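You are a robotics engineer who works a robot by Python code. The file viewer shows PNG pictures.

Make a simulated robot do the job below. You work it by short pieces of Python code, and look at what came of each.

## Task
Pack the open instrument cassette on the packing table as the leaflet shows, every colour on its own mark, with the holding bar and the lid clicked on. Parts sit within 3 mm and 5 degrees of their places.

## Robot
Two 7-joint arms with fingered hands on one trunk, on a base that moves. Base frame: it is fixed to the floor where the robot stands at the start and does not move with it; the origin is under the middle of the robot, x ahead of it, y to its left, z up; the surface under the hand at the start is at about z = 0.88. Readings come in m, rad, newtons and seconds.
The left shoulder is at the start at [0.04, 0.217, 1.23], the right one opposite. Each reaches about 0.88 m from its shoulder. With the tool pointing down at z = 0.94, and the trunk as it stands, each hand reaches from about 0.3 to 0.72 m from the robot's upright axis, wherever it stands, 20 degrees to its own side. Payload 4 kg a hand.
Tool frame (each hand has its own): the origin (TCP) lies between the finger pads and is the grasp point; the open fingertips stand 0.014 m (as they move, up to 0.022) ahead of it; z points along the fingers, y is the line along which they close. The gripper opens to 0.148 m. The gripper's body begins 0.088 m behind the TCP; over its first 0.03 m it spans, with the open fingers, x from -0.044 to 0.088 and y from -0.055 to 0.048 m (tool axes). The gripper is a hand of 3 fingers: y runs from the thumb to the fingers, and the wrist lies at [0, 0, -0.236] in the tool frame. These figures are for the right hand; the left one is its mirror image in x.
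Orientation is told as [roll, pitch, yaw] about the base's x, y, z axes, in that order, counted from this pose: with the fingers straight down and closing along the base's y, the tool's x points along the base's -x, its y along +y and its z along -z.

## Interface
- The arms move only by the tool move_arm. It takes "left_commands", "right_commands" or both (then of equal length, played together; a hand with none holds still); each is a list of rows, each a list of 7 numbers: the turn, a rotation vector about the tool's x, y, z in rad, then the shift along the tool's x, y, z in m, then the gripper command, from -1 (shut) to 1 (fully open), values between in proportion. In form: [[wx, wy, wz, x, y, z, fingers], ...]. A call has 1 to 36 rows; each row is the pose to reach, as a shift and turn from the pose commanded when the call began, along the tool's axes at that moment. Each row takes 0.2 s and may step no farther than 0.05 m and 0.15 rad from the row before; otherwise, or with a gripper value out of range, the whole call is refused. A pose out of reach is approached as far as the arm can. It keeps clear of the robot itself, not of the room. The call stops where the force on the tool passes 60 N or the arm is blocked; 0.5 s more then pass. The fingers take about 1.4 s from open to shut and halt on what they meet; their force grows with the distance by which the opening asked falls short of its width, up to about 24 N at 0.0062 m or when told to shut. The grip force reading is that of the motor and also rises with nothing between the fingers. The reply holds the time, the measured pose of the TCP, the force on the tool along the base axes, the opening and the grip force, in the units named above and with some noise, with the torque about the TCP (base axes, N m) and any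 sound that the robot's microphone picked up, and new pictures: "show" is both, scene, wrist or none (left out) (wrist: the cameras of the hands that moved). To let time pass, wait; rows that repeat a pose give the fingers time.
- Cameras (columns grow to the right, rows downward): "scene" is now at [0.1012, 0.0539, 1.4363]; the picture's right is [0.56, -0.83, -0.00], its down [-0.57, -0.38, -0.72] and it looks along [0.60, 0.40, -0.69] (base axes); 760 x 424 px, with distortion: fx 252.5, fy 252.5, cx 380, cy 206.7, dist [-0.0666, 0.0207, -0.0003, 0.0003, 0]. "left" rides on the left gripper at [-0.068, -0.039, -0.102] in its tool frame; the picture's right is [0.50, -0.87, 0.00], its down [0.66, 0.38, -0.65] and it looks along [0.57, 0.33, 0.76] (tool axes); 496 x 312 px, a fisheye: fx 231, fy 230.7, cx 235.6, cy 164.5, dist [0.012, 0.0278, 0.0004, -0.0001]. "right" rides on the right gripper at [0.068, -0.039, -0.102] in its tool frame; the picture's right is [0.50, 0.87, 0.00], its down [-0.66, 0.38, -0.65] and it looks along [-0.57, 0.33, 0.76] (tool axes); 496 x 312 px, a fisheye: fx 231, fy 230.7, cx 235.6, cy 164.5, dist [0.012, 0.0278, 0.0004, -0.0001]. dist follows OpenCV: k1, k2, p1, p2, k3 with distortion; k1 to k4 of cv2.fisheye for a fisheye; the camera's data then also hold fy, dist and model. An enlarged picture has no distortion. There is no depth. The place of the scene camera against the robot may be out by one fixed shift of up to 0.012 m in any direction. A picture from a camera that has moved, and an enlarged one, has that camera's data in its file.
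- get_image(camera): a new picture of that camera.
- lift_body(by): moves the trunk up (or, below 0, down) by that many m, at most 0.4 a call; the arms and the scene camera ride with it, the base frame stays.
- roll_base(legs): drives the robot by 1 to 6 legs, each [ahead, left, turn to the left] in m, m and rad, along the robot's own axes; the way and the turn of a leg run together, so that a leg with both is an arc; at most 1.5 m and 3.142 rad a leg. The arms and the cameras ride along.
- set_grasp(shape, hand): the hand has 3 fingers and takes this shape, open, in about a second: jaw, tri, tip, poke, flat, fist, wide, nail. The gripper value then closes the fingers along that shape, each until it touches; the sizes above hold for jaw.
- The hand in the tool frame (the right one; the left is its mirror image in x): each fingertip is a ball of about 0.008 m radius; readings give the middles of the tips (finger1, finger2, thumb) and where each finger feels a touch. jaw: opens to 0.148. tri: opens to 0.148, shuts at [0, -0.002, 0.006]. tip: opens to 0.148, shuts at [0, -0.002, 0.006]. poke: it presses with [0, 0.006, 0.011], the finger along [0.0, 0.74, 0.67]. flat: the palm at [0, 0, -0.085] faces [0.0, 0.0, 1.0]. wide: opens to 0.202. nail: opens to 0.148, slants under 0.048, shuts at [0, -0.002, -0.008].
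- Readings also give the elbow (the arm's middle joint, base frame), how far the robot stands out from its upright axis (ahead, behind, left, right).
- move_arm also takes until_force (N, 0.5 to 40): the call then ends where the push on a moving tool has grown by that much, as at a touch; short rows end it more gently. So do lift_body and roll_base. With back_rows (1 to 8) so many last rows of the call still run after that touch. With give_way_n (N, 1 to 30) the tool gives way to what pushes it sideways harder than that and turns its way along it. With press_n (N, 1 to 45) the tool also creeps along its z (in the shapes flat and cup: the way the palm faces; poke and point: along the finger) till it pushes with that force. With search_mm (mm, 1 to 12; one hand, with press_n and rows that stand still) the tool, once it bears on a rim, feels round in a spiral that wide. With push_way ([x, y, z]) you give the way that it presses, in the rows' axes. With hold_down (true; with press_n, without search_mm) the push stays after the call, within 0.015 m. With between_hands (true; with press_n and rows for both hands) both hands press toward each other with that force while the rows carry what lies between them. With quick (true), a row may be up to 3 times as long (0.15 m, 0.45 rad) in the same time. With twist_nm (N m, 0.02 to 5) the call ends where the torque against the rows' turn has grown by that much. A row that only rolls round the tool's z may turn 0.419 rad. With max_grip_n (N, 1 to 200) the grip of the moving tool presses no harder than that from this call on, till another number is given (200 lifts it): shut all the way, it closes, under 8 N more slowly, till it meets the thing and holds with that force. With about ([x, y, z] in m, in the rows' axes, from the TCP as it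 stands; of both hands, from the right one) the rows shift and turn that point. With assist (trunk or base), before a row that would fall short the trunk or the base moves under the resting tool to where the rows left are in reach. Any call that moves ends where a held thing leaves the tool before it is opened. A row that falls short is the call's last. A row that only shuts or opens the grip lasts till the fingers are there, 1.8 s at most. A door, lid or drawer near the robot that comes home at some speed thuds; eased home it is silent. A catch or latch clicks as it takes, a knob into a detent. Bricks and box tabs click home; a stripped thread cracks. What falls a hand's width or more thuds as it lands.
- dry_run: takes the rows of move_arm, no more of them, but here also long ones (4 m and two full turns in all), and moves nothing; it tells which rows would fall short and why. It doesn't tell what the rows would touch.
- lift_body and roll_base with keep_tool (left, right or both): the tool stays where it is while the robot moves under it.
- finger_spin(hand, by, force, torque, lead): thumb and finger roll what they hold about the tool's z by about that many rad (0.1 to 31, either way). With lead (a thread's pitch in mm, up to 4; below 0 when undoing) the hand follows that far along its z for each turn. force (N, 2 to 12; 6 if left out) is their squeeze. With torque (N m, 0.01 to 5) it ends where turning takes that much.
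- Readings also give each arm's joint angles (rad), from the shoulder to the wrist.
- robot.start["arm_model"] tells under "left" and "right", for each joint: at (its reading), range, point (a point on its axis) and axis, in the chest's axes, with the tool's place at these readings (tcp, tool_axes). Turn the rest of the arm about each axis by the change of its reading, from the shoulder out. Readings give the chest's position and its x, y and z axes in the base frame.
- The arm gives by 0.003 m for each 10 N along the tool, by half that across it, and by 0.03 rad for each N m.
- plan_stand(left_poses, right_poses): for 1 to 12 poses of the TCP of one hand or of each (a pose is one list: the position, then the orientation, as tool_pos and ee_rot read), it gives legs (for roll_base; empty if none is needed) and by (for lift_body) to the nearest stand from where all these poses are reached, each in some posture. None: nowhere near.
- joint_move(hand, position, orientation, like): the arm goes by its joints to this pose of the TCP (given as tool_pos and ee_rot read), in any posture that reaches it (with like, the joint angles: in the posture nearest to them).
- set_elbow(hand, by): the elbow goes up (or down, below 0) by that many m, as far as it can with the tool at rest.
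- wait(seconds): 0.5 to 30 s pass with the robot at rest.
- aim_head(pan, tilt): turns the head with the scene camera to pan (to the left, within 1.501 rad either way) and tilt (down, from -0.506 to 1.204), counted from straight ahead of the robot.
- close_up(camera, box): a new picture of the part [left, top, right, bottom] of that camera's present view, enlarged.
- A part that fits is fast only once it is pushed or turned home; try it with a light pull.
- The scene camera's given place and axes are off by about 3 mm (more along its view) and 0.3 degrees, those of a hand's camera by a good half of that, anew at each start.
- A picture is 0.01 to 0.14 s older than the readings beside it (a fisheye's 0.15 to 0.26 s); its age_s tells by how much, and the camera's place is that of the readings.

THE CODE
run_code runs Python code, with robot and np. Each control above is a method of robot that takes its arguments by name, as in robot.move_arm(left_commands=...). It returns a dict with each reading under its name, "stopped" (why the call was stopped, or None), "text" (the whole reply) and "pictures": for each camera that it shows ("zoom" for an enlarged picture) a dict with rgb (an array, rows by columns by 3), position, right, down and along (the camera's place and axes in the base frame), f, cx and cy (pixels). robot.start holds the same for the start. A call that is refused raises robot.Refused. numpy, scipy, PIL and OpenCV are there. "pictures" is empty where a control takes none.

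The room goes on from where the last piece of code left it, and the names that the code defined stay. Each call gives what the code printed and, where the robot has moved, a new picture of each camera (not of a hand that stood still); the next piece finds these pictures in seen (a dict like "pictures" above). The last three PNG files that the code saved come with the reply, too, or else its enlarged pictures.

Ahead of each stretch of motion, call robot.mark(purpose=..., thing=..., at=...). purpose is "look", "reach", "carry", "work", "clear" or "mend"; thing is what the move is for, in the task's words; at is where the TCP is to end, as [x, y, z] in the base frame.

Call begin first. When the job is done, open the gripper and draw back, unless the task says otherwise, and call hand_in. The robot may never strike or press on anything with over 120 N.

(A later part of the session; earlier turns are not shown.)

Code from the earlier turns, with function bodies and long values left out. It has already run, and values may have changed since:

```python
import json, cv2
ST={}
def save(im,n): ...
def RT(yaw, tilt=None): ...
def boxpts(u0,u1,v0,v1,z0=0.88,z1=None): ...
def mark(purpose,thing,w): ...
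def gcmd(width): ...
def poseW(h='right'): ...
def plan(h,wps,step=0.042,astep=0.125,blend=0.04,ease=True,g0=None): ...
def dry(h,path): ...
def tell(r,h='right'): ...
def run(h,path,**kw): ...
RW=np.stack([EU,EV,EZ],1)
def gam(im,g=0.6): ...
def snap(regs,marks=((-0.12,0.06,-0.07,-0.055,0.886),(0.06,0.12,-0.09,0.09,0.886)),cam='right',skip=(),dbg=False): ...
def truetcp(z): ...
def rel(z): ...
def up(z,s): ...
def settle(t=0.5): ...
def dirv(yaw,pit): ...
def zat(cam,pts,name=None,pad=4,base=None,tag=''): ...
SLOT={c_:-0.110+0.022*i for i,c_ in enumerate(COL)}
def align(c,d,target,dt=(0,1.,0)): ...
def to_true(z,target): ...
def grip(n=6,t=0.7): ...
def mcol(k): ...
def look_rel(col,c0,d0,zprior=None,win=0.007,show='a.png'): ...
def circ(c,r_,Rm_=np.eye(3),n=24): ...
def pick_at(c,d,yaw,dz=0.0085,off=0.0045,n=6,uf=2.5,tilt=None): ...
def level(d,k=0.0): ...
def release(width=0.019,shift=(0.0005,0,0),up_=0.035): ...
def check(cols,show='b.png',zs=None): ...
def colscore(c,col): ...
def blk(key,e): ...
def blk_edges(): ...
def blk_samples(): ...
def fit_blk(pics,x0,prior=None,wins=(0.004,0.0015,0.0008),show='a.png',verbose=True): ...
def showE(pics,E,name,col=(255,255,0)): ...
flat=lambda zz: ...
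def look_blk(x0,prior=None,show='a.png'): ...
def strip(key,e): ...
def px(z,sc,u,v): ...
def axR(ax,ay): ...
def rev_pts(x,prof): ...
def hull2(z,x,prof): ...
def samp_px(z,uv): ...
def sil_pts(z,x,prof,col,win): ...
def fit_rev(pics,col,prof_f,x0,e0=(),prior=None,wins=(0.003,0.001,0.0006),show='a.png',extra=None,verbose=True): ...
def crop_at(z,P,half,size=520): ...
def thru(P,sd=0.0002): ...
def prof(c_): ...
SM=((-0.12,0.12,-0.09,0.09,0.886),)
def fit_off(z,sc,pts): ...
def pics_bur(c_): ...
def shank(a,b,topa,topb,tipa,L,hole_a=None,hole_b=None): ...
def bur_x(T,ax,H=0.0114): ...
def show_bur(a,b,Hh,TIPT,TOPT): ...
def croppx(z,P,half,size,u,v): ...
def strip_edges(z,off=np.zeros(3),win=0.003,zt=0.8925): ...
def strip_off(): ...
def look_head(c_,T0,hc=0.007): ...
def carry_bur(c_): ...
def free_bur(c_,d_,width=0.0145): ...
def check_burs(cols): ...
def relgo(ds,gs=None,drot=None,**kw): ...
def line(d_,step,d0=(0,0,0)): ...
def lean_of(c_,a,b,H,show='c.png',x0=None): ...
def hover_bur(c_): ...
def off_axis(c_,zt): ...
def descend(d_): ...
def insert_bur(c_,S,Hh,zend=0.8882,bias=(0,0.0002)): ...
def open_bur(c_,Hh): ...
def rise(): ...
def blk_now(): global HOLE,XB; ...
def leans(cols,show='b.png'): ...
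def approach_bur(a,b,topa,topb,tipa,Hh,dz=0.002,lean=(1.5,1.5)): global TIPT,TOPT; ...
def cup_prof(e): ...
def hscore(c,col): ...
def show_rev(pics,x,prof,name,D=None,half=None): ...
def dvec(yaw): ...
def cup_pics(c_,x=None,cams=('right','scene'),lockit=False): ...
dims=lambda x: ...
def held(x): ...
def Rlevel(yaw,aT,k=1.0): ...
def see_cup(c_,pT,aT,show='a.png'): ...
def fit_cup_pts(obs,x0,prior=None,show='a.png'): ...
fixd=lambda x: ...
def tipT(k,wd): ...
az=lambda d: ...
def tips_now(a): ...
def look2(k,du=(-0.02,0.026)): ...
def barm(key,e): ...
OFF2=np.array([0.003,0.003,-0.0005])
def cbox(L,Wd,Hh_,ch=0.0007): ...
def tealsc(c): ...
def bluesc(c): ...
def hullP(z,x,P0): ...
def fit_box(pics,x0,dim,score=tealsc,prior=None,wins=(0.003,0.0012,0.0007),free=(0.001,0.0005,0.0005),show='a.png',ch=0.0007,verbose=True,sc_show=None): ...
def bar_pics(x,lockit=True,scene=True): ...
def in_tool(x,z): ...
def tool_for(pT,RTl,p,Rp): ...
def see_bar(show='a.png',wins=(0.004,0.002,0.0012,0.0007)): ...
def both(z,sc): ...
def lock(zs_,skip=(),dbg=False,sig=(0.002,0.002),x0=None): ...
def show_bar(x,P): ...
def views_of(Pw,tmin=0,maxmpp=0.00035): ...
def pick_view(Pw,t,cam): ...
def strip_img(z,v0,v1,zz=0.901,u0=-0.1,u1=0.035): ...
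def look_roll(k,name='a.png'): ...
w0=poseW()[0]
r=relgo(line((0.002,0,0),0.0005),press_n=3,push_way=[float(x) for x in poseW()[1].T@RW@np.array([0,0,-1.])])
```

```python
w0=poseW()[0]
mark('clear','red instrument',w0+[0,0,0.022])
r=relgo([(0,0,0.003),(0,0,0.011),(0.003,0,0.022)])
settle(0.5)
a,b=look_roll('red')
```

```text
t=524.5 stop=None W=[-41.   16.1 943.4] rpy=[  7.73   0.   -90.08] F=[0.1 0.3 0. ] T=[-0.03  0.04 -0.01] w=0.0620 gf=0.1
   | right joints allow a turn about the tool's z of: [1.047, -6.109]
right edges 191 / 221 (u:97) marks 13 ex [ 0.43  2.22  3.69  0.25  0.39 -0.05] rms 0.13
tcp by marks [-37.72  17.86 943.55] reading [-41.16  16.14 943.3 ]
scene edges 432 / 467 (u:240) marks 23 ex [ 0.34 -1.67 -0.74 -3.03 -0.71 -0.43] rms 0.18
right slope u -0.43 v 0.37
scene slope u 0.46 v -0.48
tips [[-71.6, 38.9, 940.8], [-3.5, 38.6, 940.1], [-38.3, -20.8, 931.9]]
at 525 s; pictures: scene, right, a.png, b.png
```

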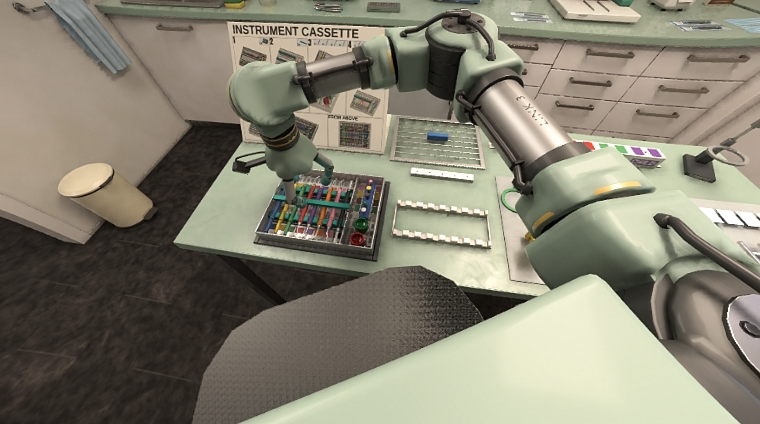

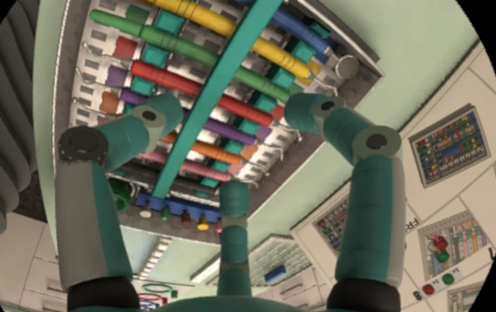

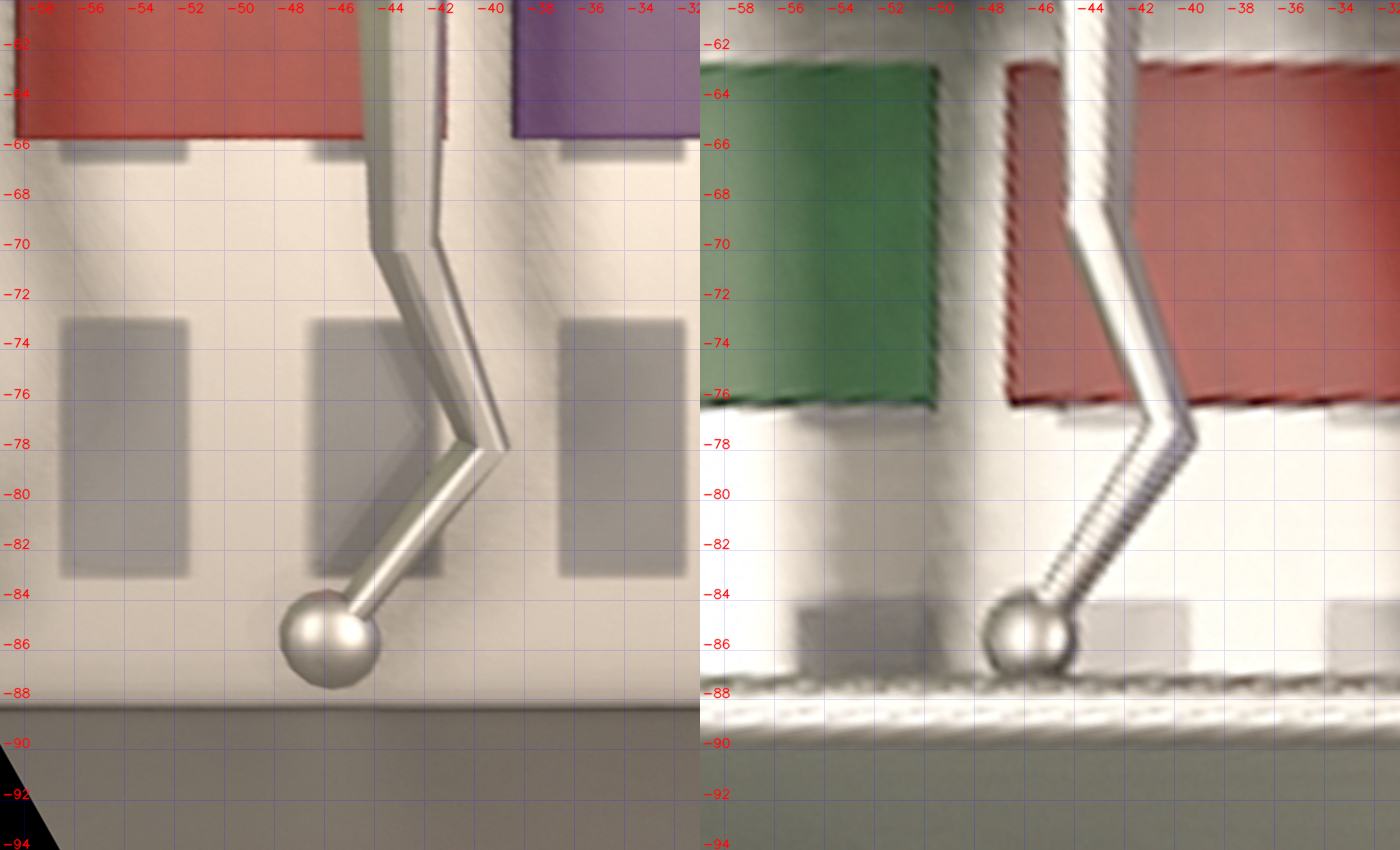

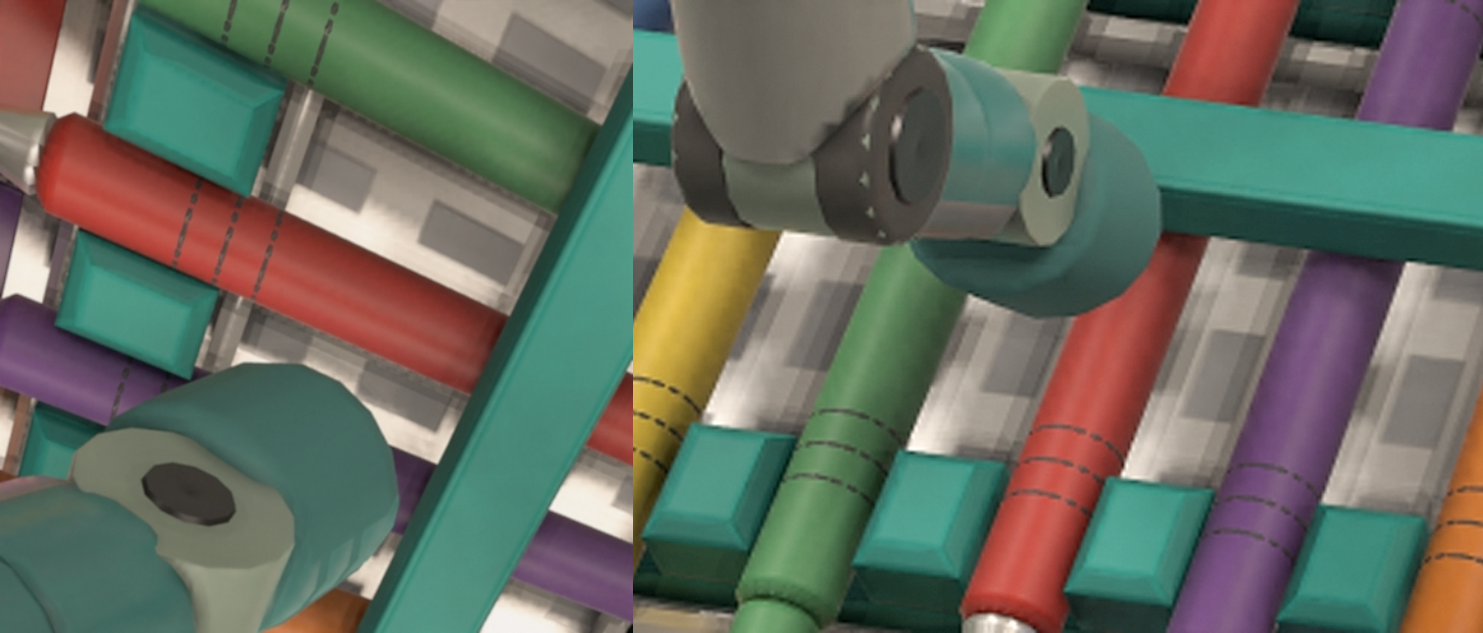

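```python
a,b2=leans(['pink','yellow','brown','green','white'])
z=check([c for c in SLOT if c!='black'],show='c.png')
```

```text
right edges 192 / 222 (u:99) marks 13 ex [0.39 2.22 3.7  0.32 0.54 0.13] rms 0.13
tcp by marks [-37.72  17.85 943.52] reading [-41.16  16.14 943.3 ]
scene edges 435 / 470 (u:244) marks 23 ex [ 0.34 -1.69 -0.72 -3.07 -0.71 -0.48] rms 0.18
block [ 91.68  37.99 886.05] [-0.   -0.   -0.12] sd [0.05 0.05 0.05] [0.03 0.03 0.08] n [143, 166] med 0.22
right edges 197 / 227 (u:103) marks 13 ex [0.42 2.35 3.75 1.14 0.38 0.19] rms 0.13
tcp by marks [-37.68  17.88 943.52] reading [-41.16  16.14 943.3 ]
scene edges 422 / 459 (u:235) marks 23 ex [ 0.32 -1.72 -0.73 -3.12 -0.69 -0.45] rms 0.18
pink base [ 92.42  80.29 902.83] lean(u,v) [3.1 1.3] e [] sd [0.08 0.07 0.07] [0.7 0.7] n [39, 70] med 0.25
   top minus hole [ 1.27  0.56 16.16]
yellow base [ 91.87  58.7  902.95] lean(u,v) [ 0.8 -0.3] e [] sd [0.08 0.08 0.06] [0.6 0.6] n [70, 70] med 0.34
   top minus hole [ 0.3  -0.34 16.3 ]
brown base [ 91.73  38.67 902.75] lean(u,v) [0.6 3.5] e [] sd [0.08 0.07 0.06] [0.6 0.6] n [70, 70] med 0.35
   top minus hole [ 0.17  1.37 16.08]
green base [ 91.21  16.33 902.72] lean(u,v) [-2.8 -3.1] e [] sd [0.07 0.06 0.07] [0.6 0.8] n [69, 70] med 0.33
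   top minus hole [-0.99 -1.28 16.04]
scene edges 427 / 465 (u:238) marks 23 ex [ 0.24 -1.68 -0.73 -3.05 -0.55 -0.46] rms 0.18
blue c [-110.28    0.11  900.  ] yaw 90.00 pitch -0.00 sd [0.39 0.49 0.3 ] [0.87 0.17] n [17] width [9.25] rings [('s', -1, -0.0)] rms 0.12
yellow c [-89.29   0.72 900.  ] yaw 90.19 pitch -0.00 sd [0.59 0.49 0.3 ] [1.13 0.17] n [13] width [10.15] rings [('s', -1, -0.0)] rms 0.28
green c [-67.09  -0.15 899.99] yaw 90.18 pitch -0.02 sd [0.3  0.42 0.3 ] [0.43 0.17] n [15] width [9.05] rings [('s', -1, -0.3), ('s', 1, 0.4)] rms 0.33
red c [-44.1    1.3  899.99] yaw 90.48 pitch -0.02 sd [0.24 0.43 0.3 ] [0.41 0.17] n [20] width [9.57] rings [('s', -1, -0.4), ('s', 1, 0.4)] rms 0.14
purple c [-22.84  -0.21 899.99] yaw 90.37 pitch -0.01 sd [0.19 0.4  0.3 ] [0.27 0.17] n [37] width [9.1] rings [('s', -1, -0.2), ('s', 1, 0.2)] rms 0.13
orange c [ -0.15   0.36 899.99] yaw 90.48 pitch -0.01 sd [0.2 0.4 0.3] [0.3  0.17] n [32] width [9.27] rings [('s', -1, -0.2), ('s', 1, 0.3)] rms 0.30
pink c [ 21.95   0.81 899.99] yaw 90.36 pitch -0.01 sd [0.18 0.41 0.3 ] [0.27 0.17] n [33] width [9.55] rings [('s', -1, -0.3), ('s', 1, 0.3)] rms 0.27
at 525 s; pictures: a.png, b.png, c.png
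```

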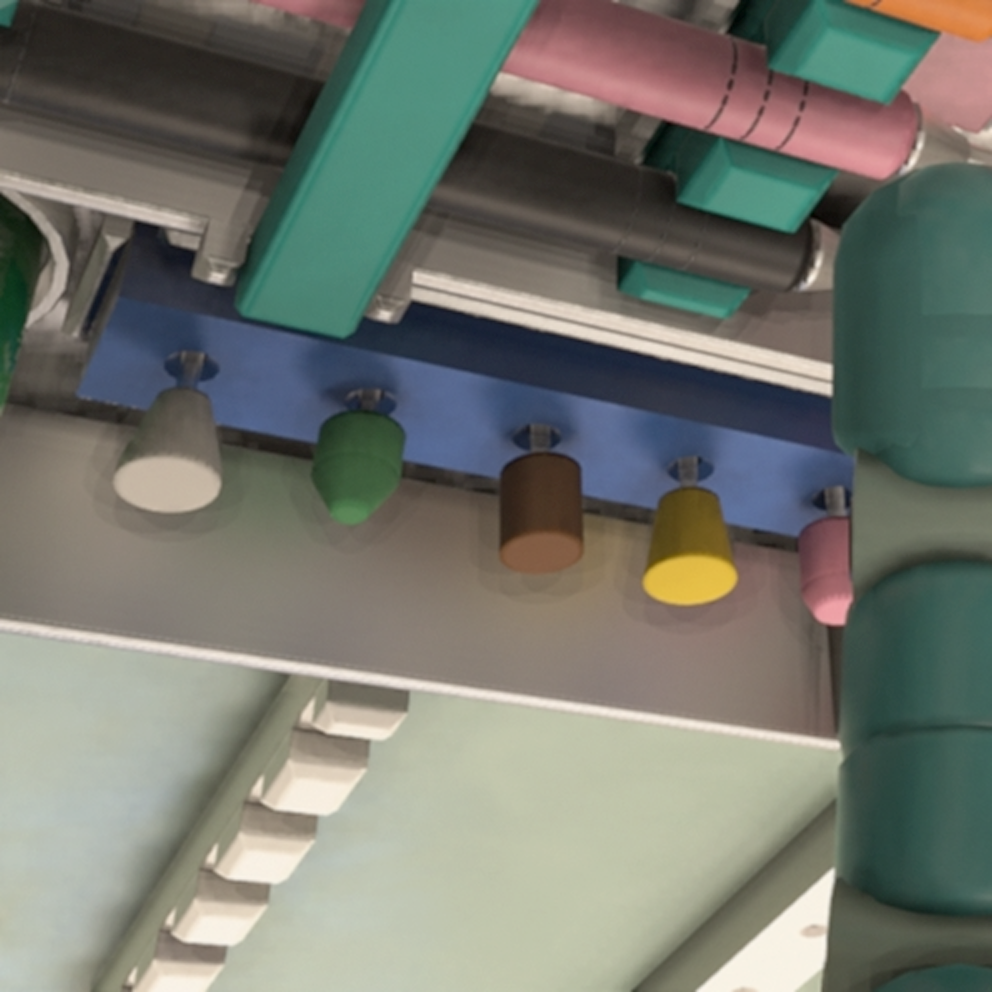

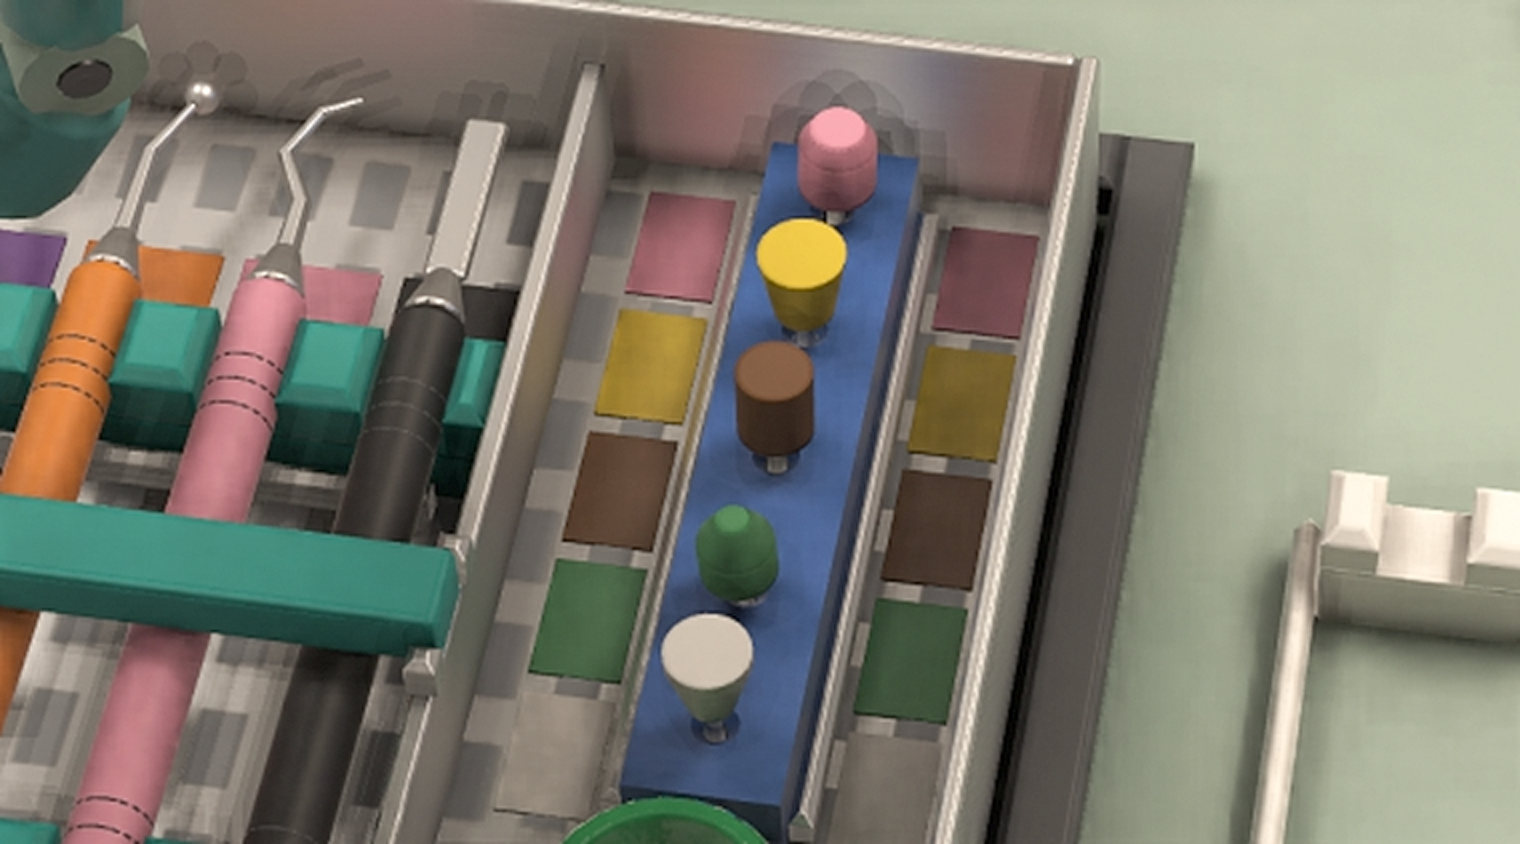

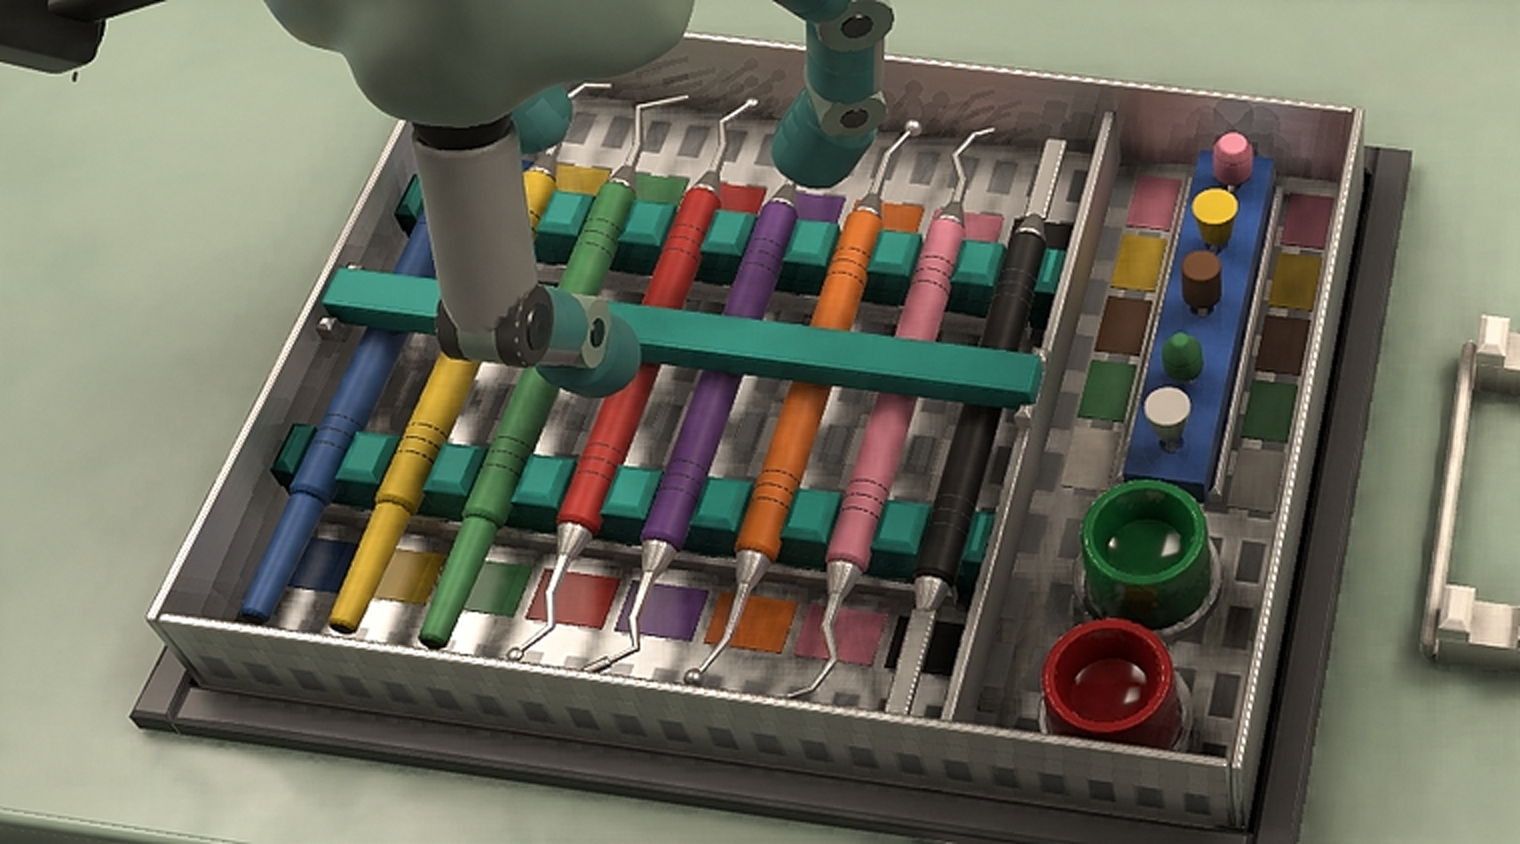

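```python
Rl3=RT(-88.85,tilt=(3,0.06,0))
TH=np.array([0.2485,0.2925,0.926])
wps=[((0.02,0.03,0.975),None,None),((0.21,0.11,0.985),RT(-89,tilt=(4,0,0)),gcmd(0.045)),((0.2485,0.27,0.965),Rl3,gcmd(0.036)),(TH,Rl3,gcmd(0.036),0.025)]
path=plan('right',wps);print(len(path));print(dry('right',path))
```

```text
15
15 rows; every row is in reach
right 
None
at 525 s; pictures: scene
```

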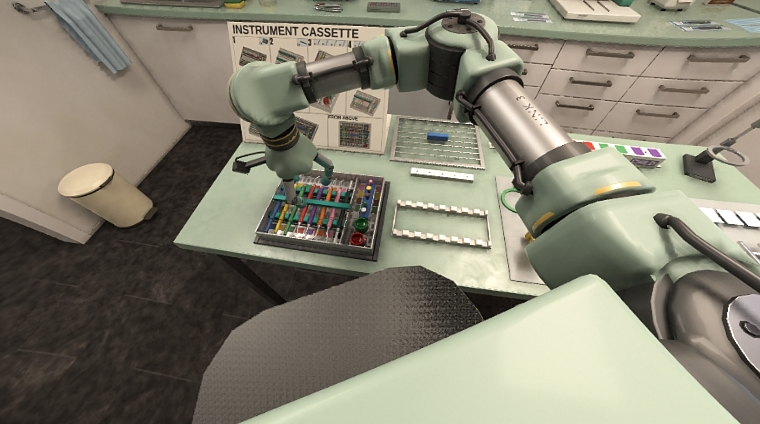

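```python
zl,=snap([(0.115,0.39,0.18,0.40,0.881,0.906)],marks=SM,cam='scene')
save(up(zl,2),'a.png')
```

```text
scene edges 431 / 468 (u:240) marks 23 ex [ 0.44 -1.79 -0.71 -3.23 -0.88 -0.5 ] rms 0.18
at 525 s; pictures: a.png
```

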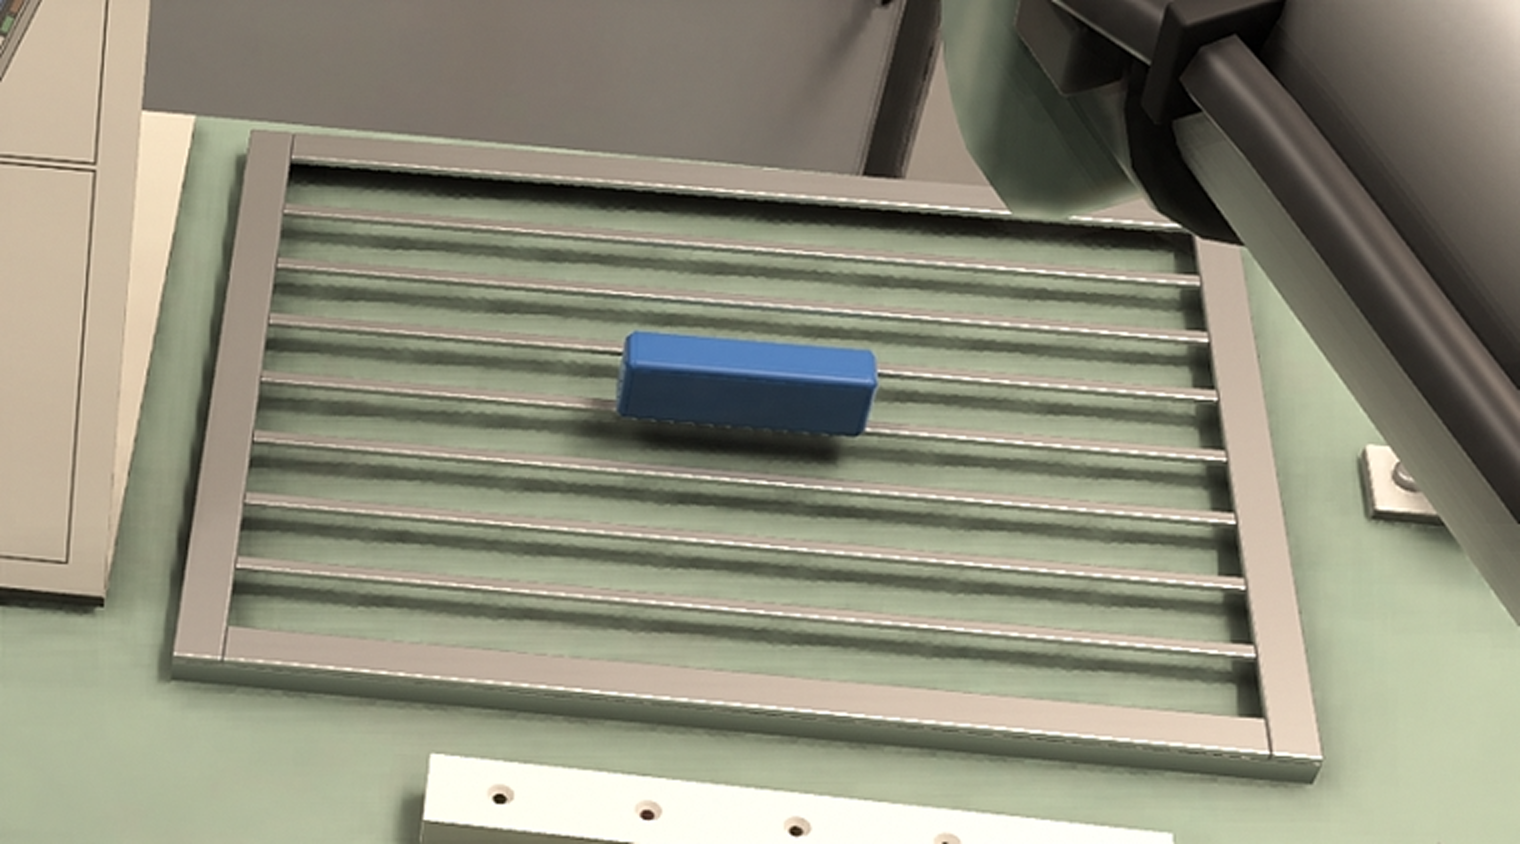

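```python
mark('reach','lid',(0.2495,0.2925,0.903))
r=run('right',path)
settle(0.5)
hreg=(0.21,0.295,0.27,0.31,0.885,0.908)
ah=rel(zat('right',boxpts(*hreg),pad=3))
bh,=snap([(0.20,0.305,0.26,0.32,0.885,0.93)],marks=SM,cam='scene')
x0=np.array([0.2526,0.290,0.888,0,0,np.radians(1.15)])
save(np.hstack([gam(cv2.resize(ah['rgb'],(700,700)),0.8),gam(up(bh,1.66),0.8)[:700]]),'a.png')
```

```text
t=528.5 stop=None W=[249.2 290.6 929.6] rpy=[  3.09  -0.06 -88.99] F=[-0.3 -0.   0.2] T=[-0.01 -0.02  0.02] w=0.0348 gf=0.0
   | right joints allow a turn about the tool's z of: [1.571, -4.887]
scene edges 473 / 506 (u:247) marks 23 ex [ 0.8  -1.44 -0.63 -2.55 -1.52  0.04] rms 0.18
at 529 s; pictures: scene, right, a.png
```

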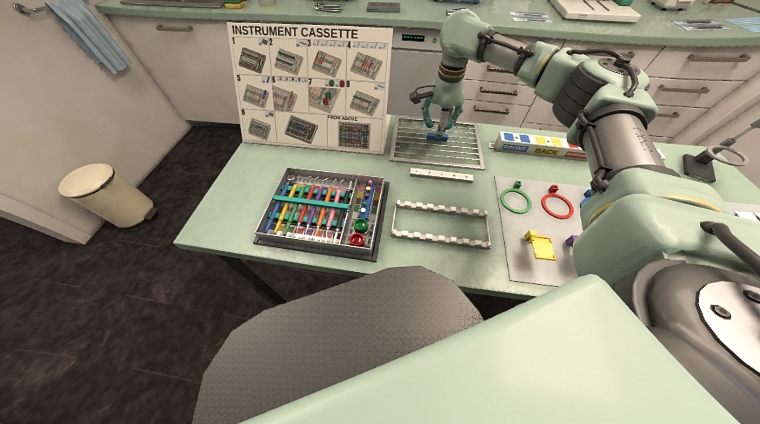

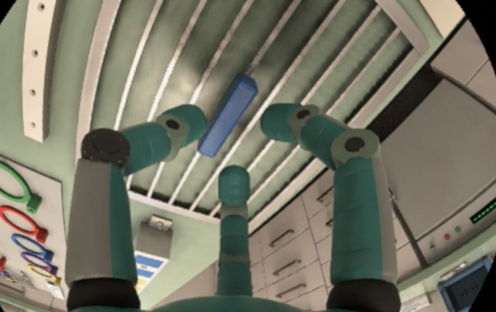

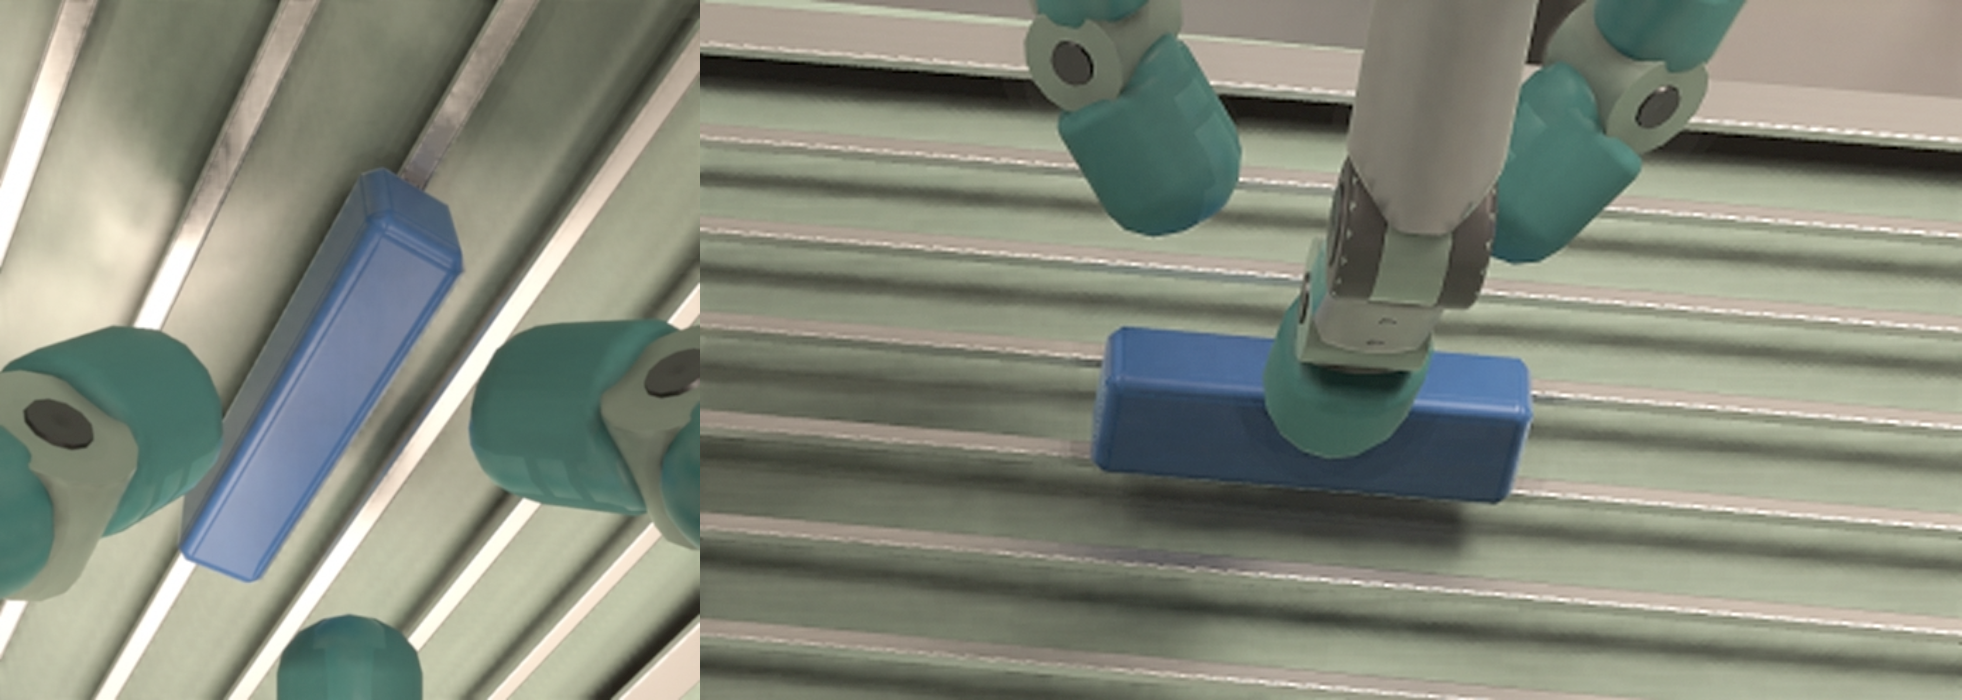

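```python
print(np.round(poseW()[0]*1000,1))
xs=fit_box([bh],x0,(0.060,0.014,0.018),score=bluesc,prior=flat(0.888),free=(0.0005,0.0003,0.0003),show='b.png',ch=0.0012)
xh=fit_box([ah],x0-np.r_[OFF2,0,0,0],(0.060,0.014,0.018),score=bluesc,prior=lambda x:[(x[2]-0.8885)/0.001,x[3]/0.005,x[4]/0.005],free=(0.0002,0.0002,0.0002),show='a.png',ch=0.0012)
t,R=truetcp(ah);print('tcp',np.round(t*1000,1),'handle-tcp',np.round((xh[:3]-t)*1000,1))
print(np.round(tips_now(ah)*1000,1))
```

```text
[249.1 290.6 929.8]
box [252.49 291.27 888.  ] [ 0.  -0.   1.3] dim [59.15 13.61 17.26] sd [0.13 0.33 0.1 ] [0.03 0.03 0.38] [69] med 0.19
box [249.26 288.36 889.01] [ 0.09 -0.05  1.4 ] dim [60.09  9.69 17.97] sd [0.29 0.21 0.67] [0.3  0.28 0.18] [65] med 0.17
tcp [249.1 290.6 929.8] handle-tcp [  0.2  -2.2 -40.8]
[[226.7 303.4 924.3]
 [271.7 304.4 924.3]
 [249.4 265.1 922.3]]
at 529 s; pictures: b.png, a.png
```

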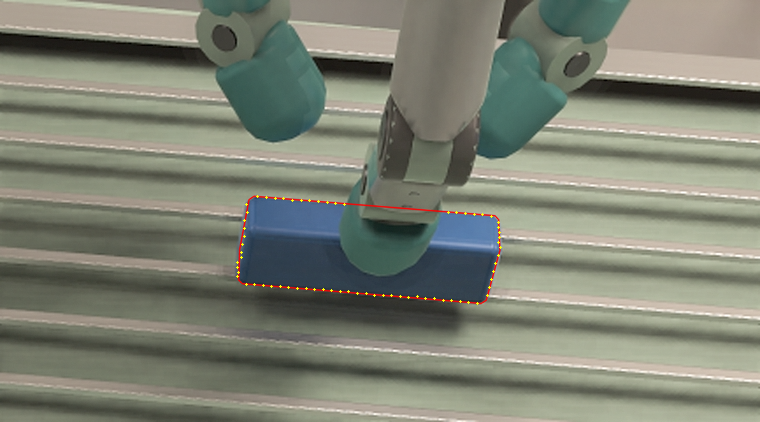

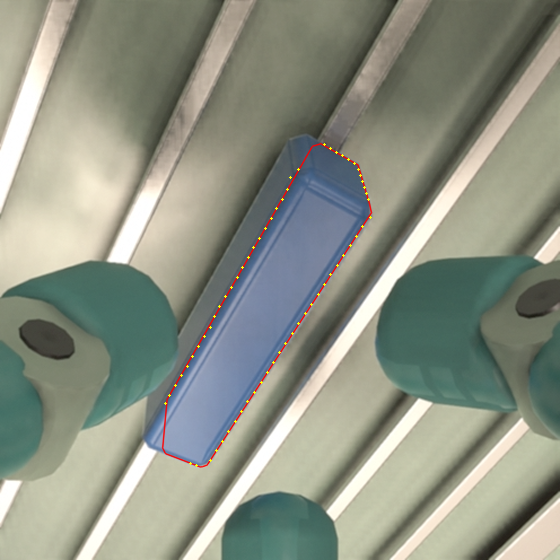

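```python
r=relgo([(0,0.0005,-0.005),(0.0002,0.0006,-0.010),(0.0002,0.0006,-0.015),(0.0002,0.0006,-0.019)]+line((0.0002,0.0006,-0.028),0.0015,(0.0002,0.0006,-0.019)),until_force=1.5)
r=settle(0.5);tell(r)
ah=rel(zat('right',boxpts(*hreg),pad=6))
bh,=snap([(0.20,0.305,0.26,0.32,0.885,0.92)],marks=SM,cam='scene')
save(np.hstack([gam(cv2.resize(ah['rgb'],(700,700)),0.8),gam(up(bh,1.66),0.8)[:700]]),'a.png')
```

```text
t=531.6 stop=stopped in row 11 (right hand): the force on the tool changed by as much as was asked; the commanded pose now lies on the row's line, as far along as the tool got W=[247.5 291.8 903.4] rpy=[  3.09   0.06 -89.1 ] F=[-0.1  0.3  1.4] T=[-0.04  0.05  0.02] w=0.0353 gf=0.1
   | right_touch: [-, -, [0.0006, -0.0281, 0.015]]
   | right joints allow a turn about the tool's z of: [1.571, -4.538]
   | stopped in row 11 (right hand): the force on the tool changed by as much as was asked; the commanded pose now lies on the row's line, as far along as the tool got
t=532.1 stop=None W=[247.5 291.8 903.4] rpy=[  3.09   0.06 -88.99] F=[-0.6 -0.4  0.2] T=[-0.03 -0.02  0.  ] w=0.0353 gf=0.1
   | right_mean force: [0.37, -0.46, 0.5]
   | right_touch: [-, -, [0.0001, -0.0286, 0.0143]]
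scene edges 462 / 503 (u:246) marks 23 ex [ 0.45 -1.41 -0.64 -2.52 -0.93  0.11] rms 0.18
at 532 s; pictures: scene, right, a.png
```

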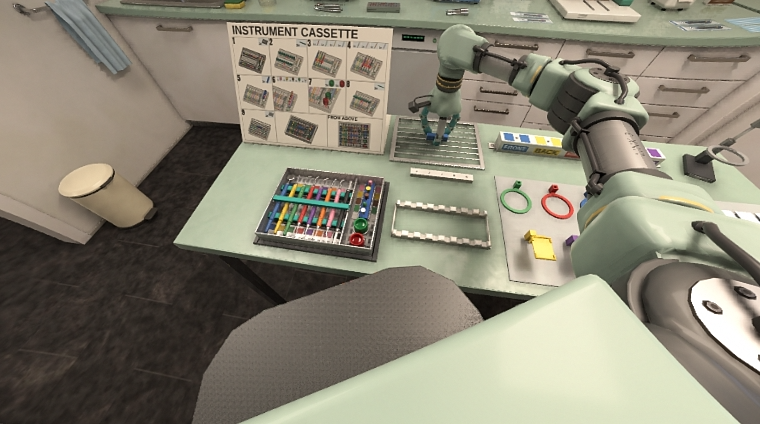

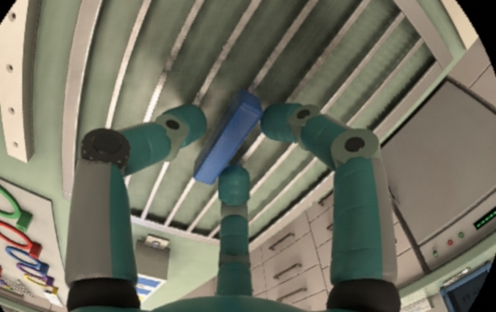

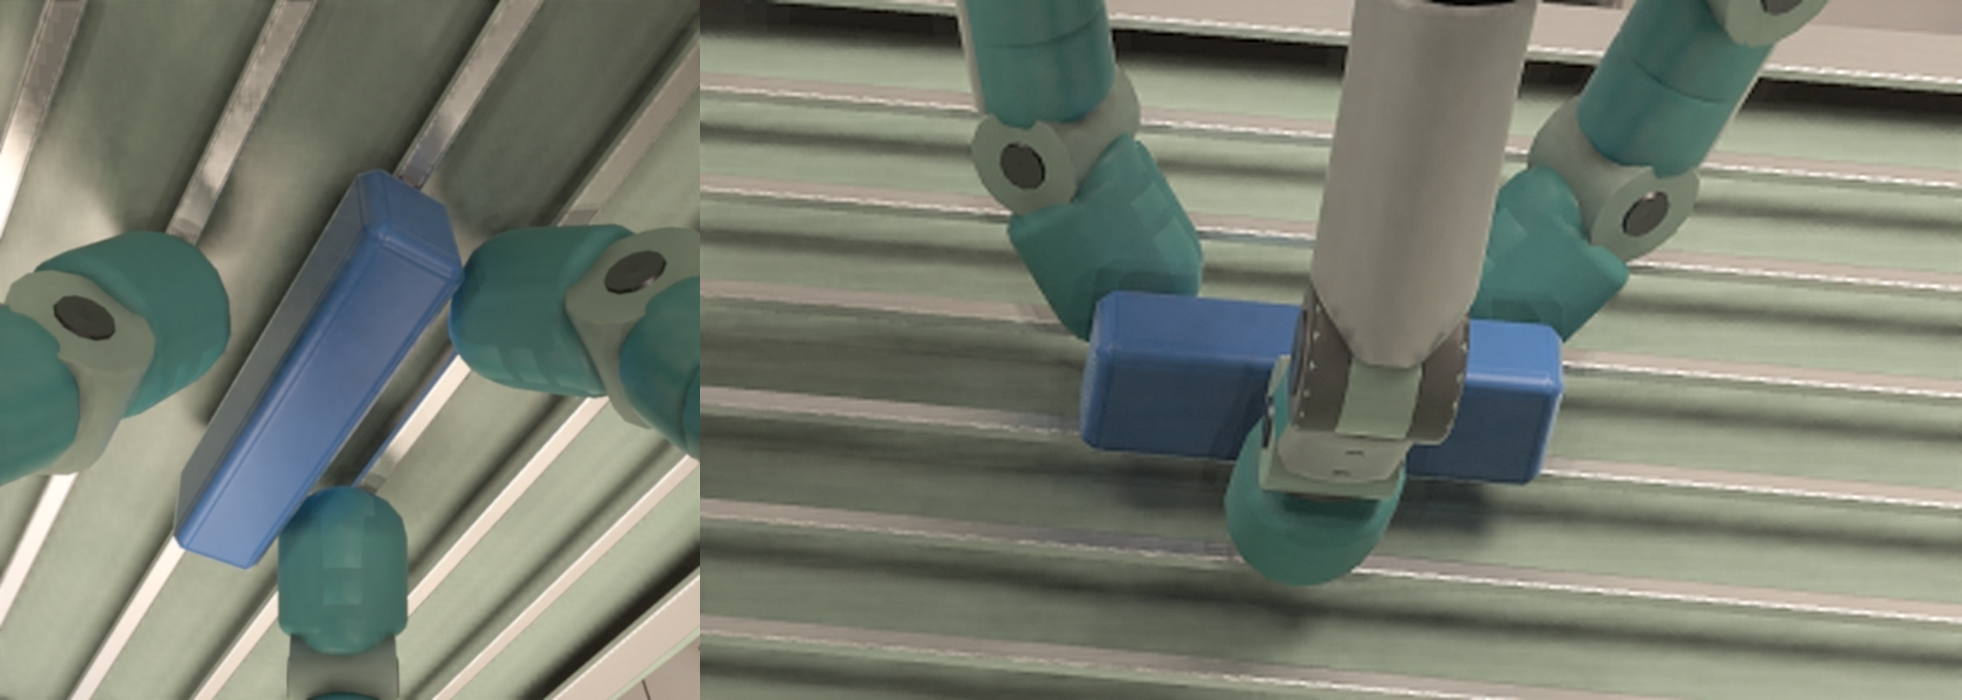

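```python
r=grip(16,0.7)
ah=rel(zat('right',boxpts(*hreg),pad=6))
bh,=snap([(0.115,0.39,0.18,0.40,0.881,0.906)],marks=SM,cam='scene')
save(gam(ah['rgb'],0.8),'a.png');save(up(bh,2),'b.png')
```

```text
t=535.0 stop=None W=[247.4 290.6 902.6] rpy=[  3.04   0.   -89.1 ] F=[-0.2 -0.8  0.8] T=[-0.06 -0.03 -0.03] w=0.0138 gf=15.9
   | right_mean force: [0.25, -0.05, -0.26]
   | right_touch: [[0.0047, 0.0036, 0.0029], [-0.0023, 0.002, 0.0048], [0.0002, -0.0142, 0.0057]]
   tips [[0.0083, 0.0062, 0.0026], [-0.0037, 0.0066, 0.0048], [-0.0002, -0.0189, 0.0067]]
scene edges 468 / 504 (u:248) marks 23 ex [ 0.67 -1.38 -0.63 -2.54 -1.21 -0.01] rms 0.17
at 535 s; pictures: scene, right, a.png, b.png
```

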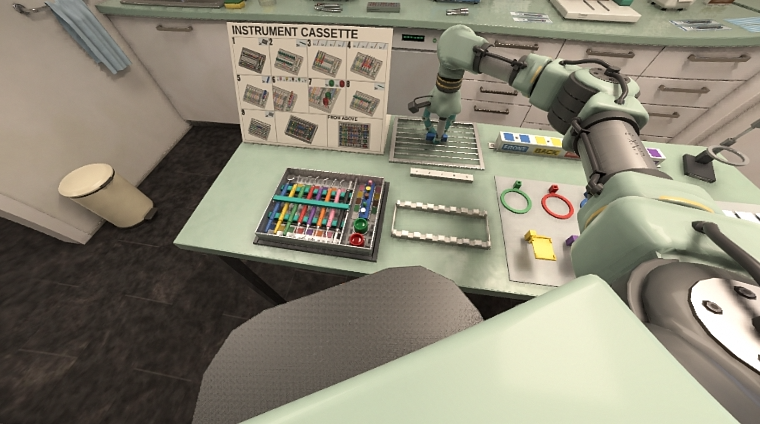

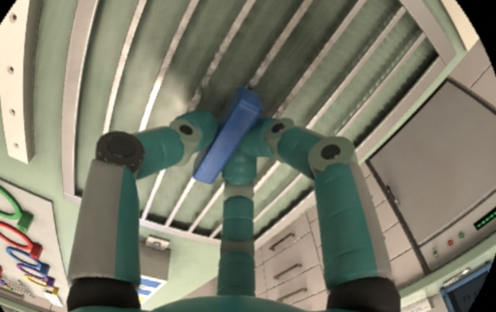

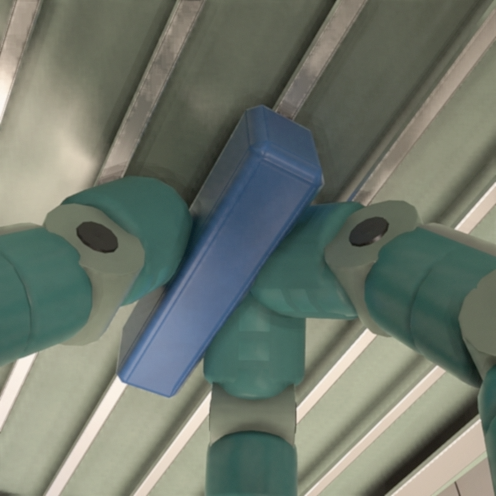

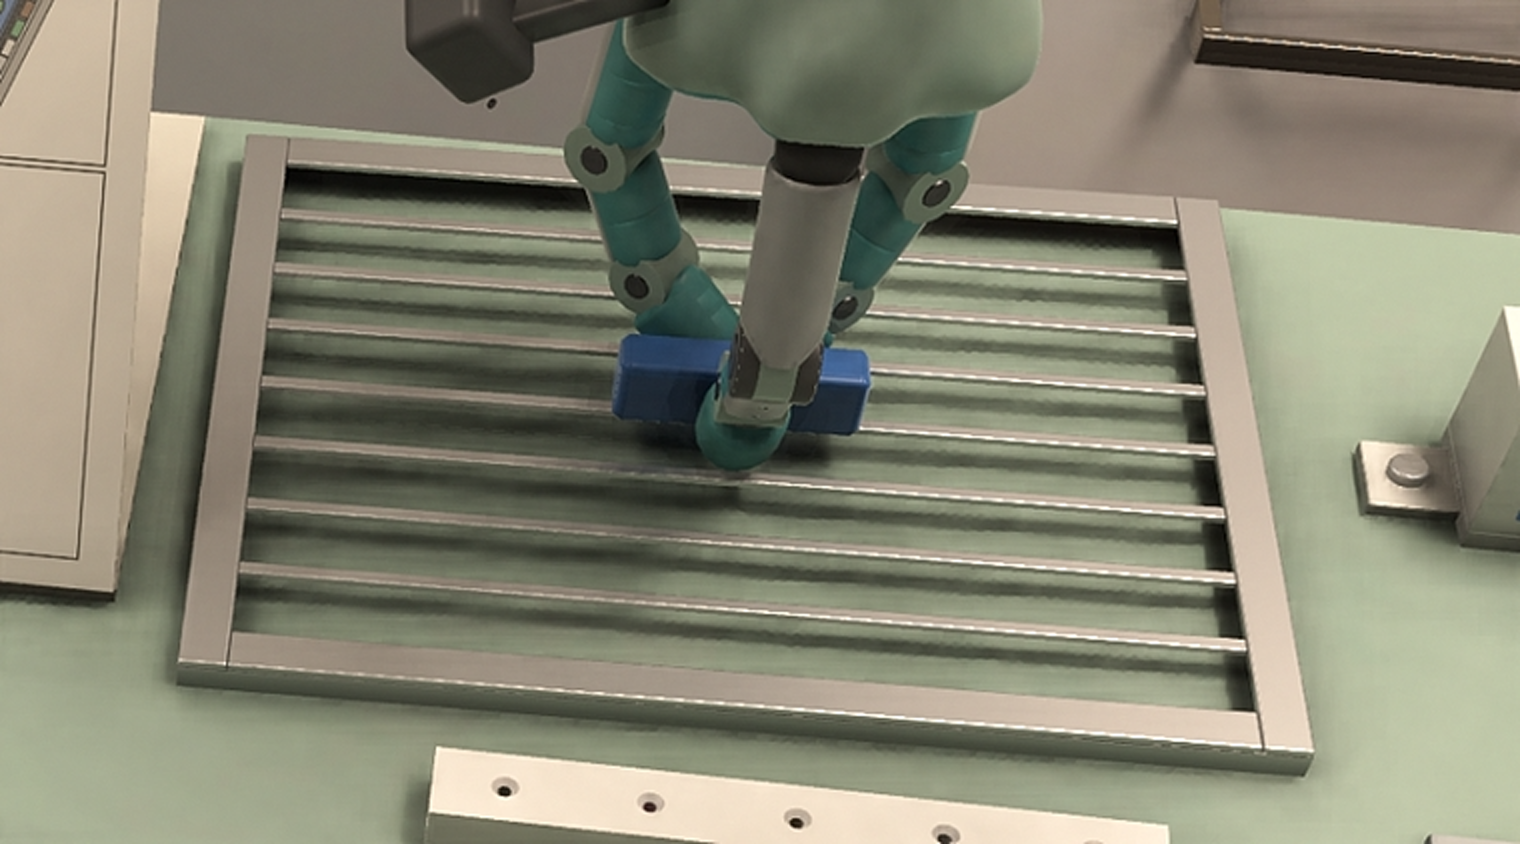

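```python
mark('carry','lid',(0.0,0.005,0.935))
r=relgo([(0,0,0.002),(0,0,0.005),(0,0,0.010),(0.001,-0.001,0.018),(0.002,-0.002,0.028),(0.003,-0.003,0.038),(0.003,-0.004,0.043)])
r=settle(0.6);tell(r);print(ST['right_fingertips'])
ah=rel(zat('right',boxpts(0.21,0.295,0.27,0.31,0.925,0.95),pad=6))
bh,=snap([(0.115,0.39,0.18,0.40,0.90,0.95)],marks=SM,cam='scene')
save(gam(ah['rgb'],0.8),'a.png');save(up(bh,2),'b.png')
```

```text
t=536.8 stop=None W=[251.  288.1 945.3] rpy=[  3.21   0.11 -88.99] F=[-0.7  0.7 -2.7] T=[ 0.04 -0.    0.  ] w=0.0138 gf=15.8
   | right_touch: [[0.0043, 0.002, 0.003], [-0.0026, 0.0003, 0.0054], [-0.0002, -0.0144, 0.0058]]
   | right joints allow a turn about the tool's z of: [1.571, -4.887]
t=537.4 stop=None W=[251.2 288.1 945.3] rpy=[  3.21   0.11 -88.99] F=[-0.3 -0.7 -2.4] T=[ 0.02 -0.01 -0.01] w=0.0144 gf=16.0
   | right_mean force: [-0.21, 0.11, -1.53]
   | right_touch: [[0.0054, 0.0014, 0.0038], [-0.0025, 0.0006, 0.0042], [-0.0002, -0.0147, 0.0059]]
[[0.008, 0.0049, 0.0033], [-0.004, 0.0049, 0.006], [-0.0002, -0.0189, 0.0067]]
scene edges 468 / 506 (u:246) marks 23 ex [ 0.51 -1.23 -0.68 -2.34 -0.98  0.08] rms 0.18
at 537 s; pictures: scene, right, a.png, b.png
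```

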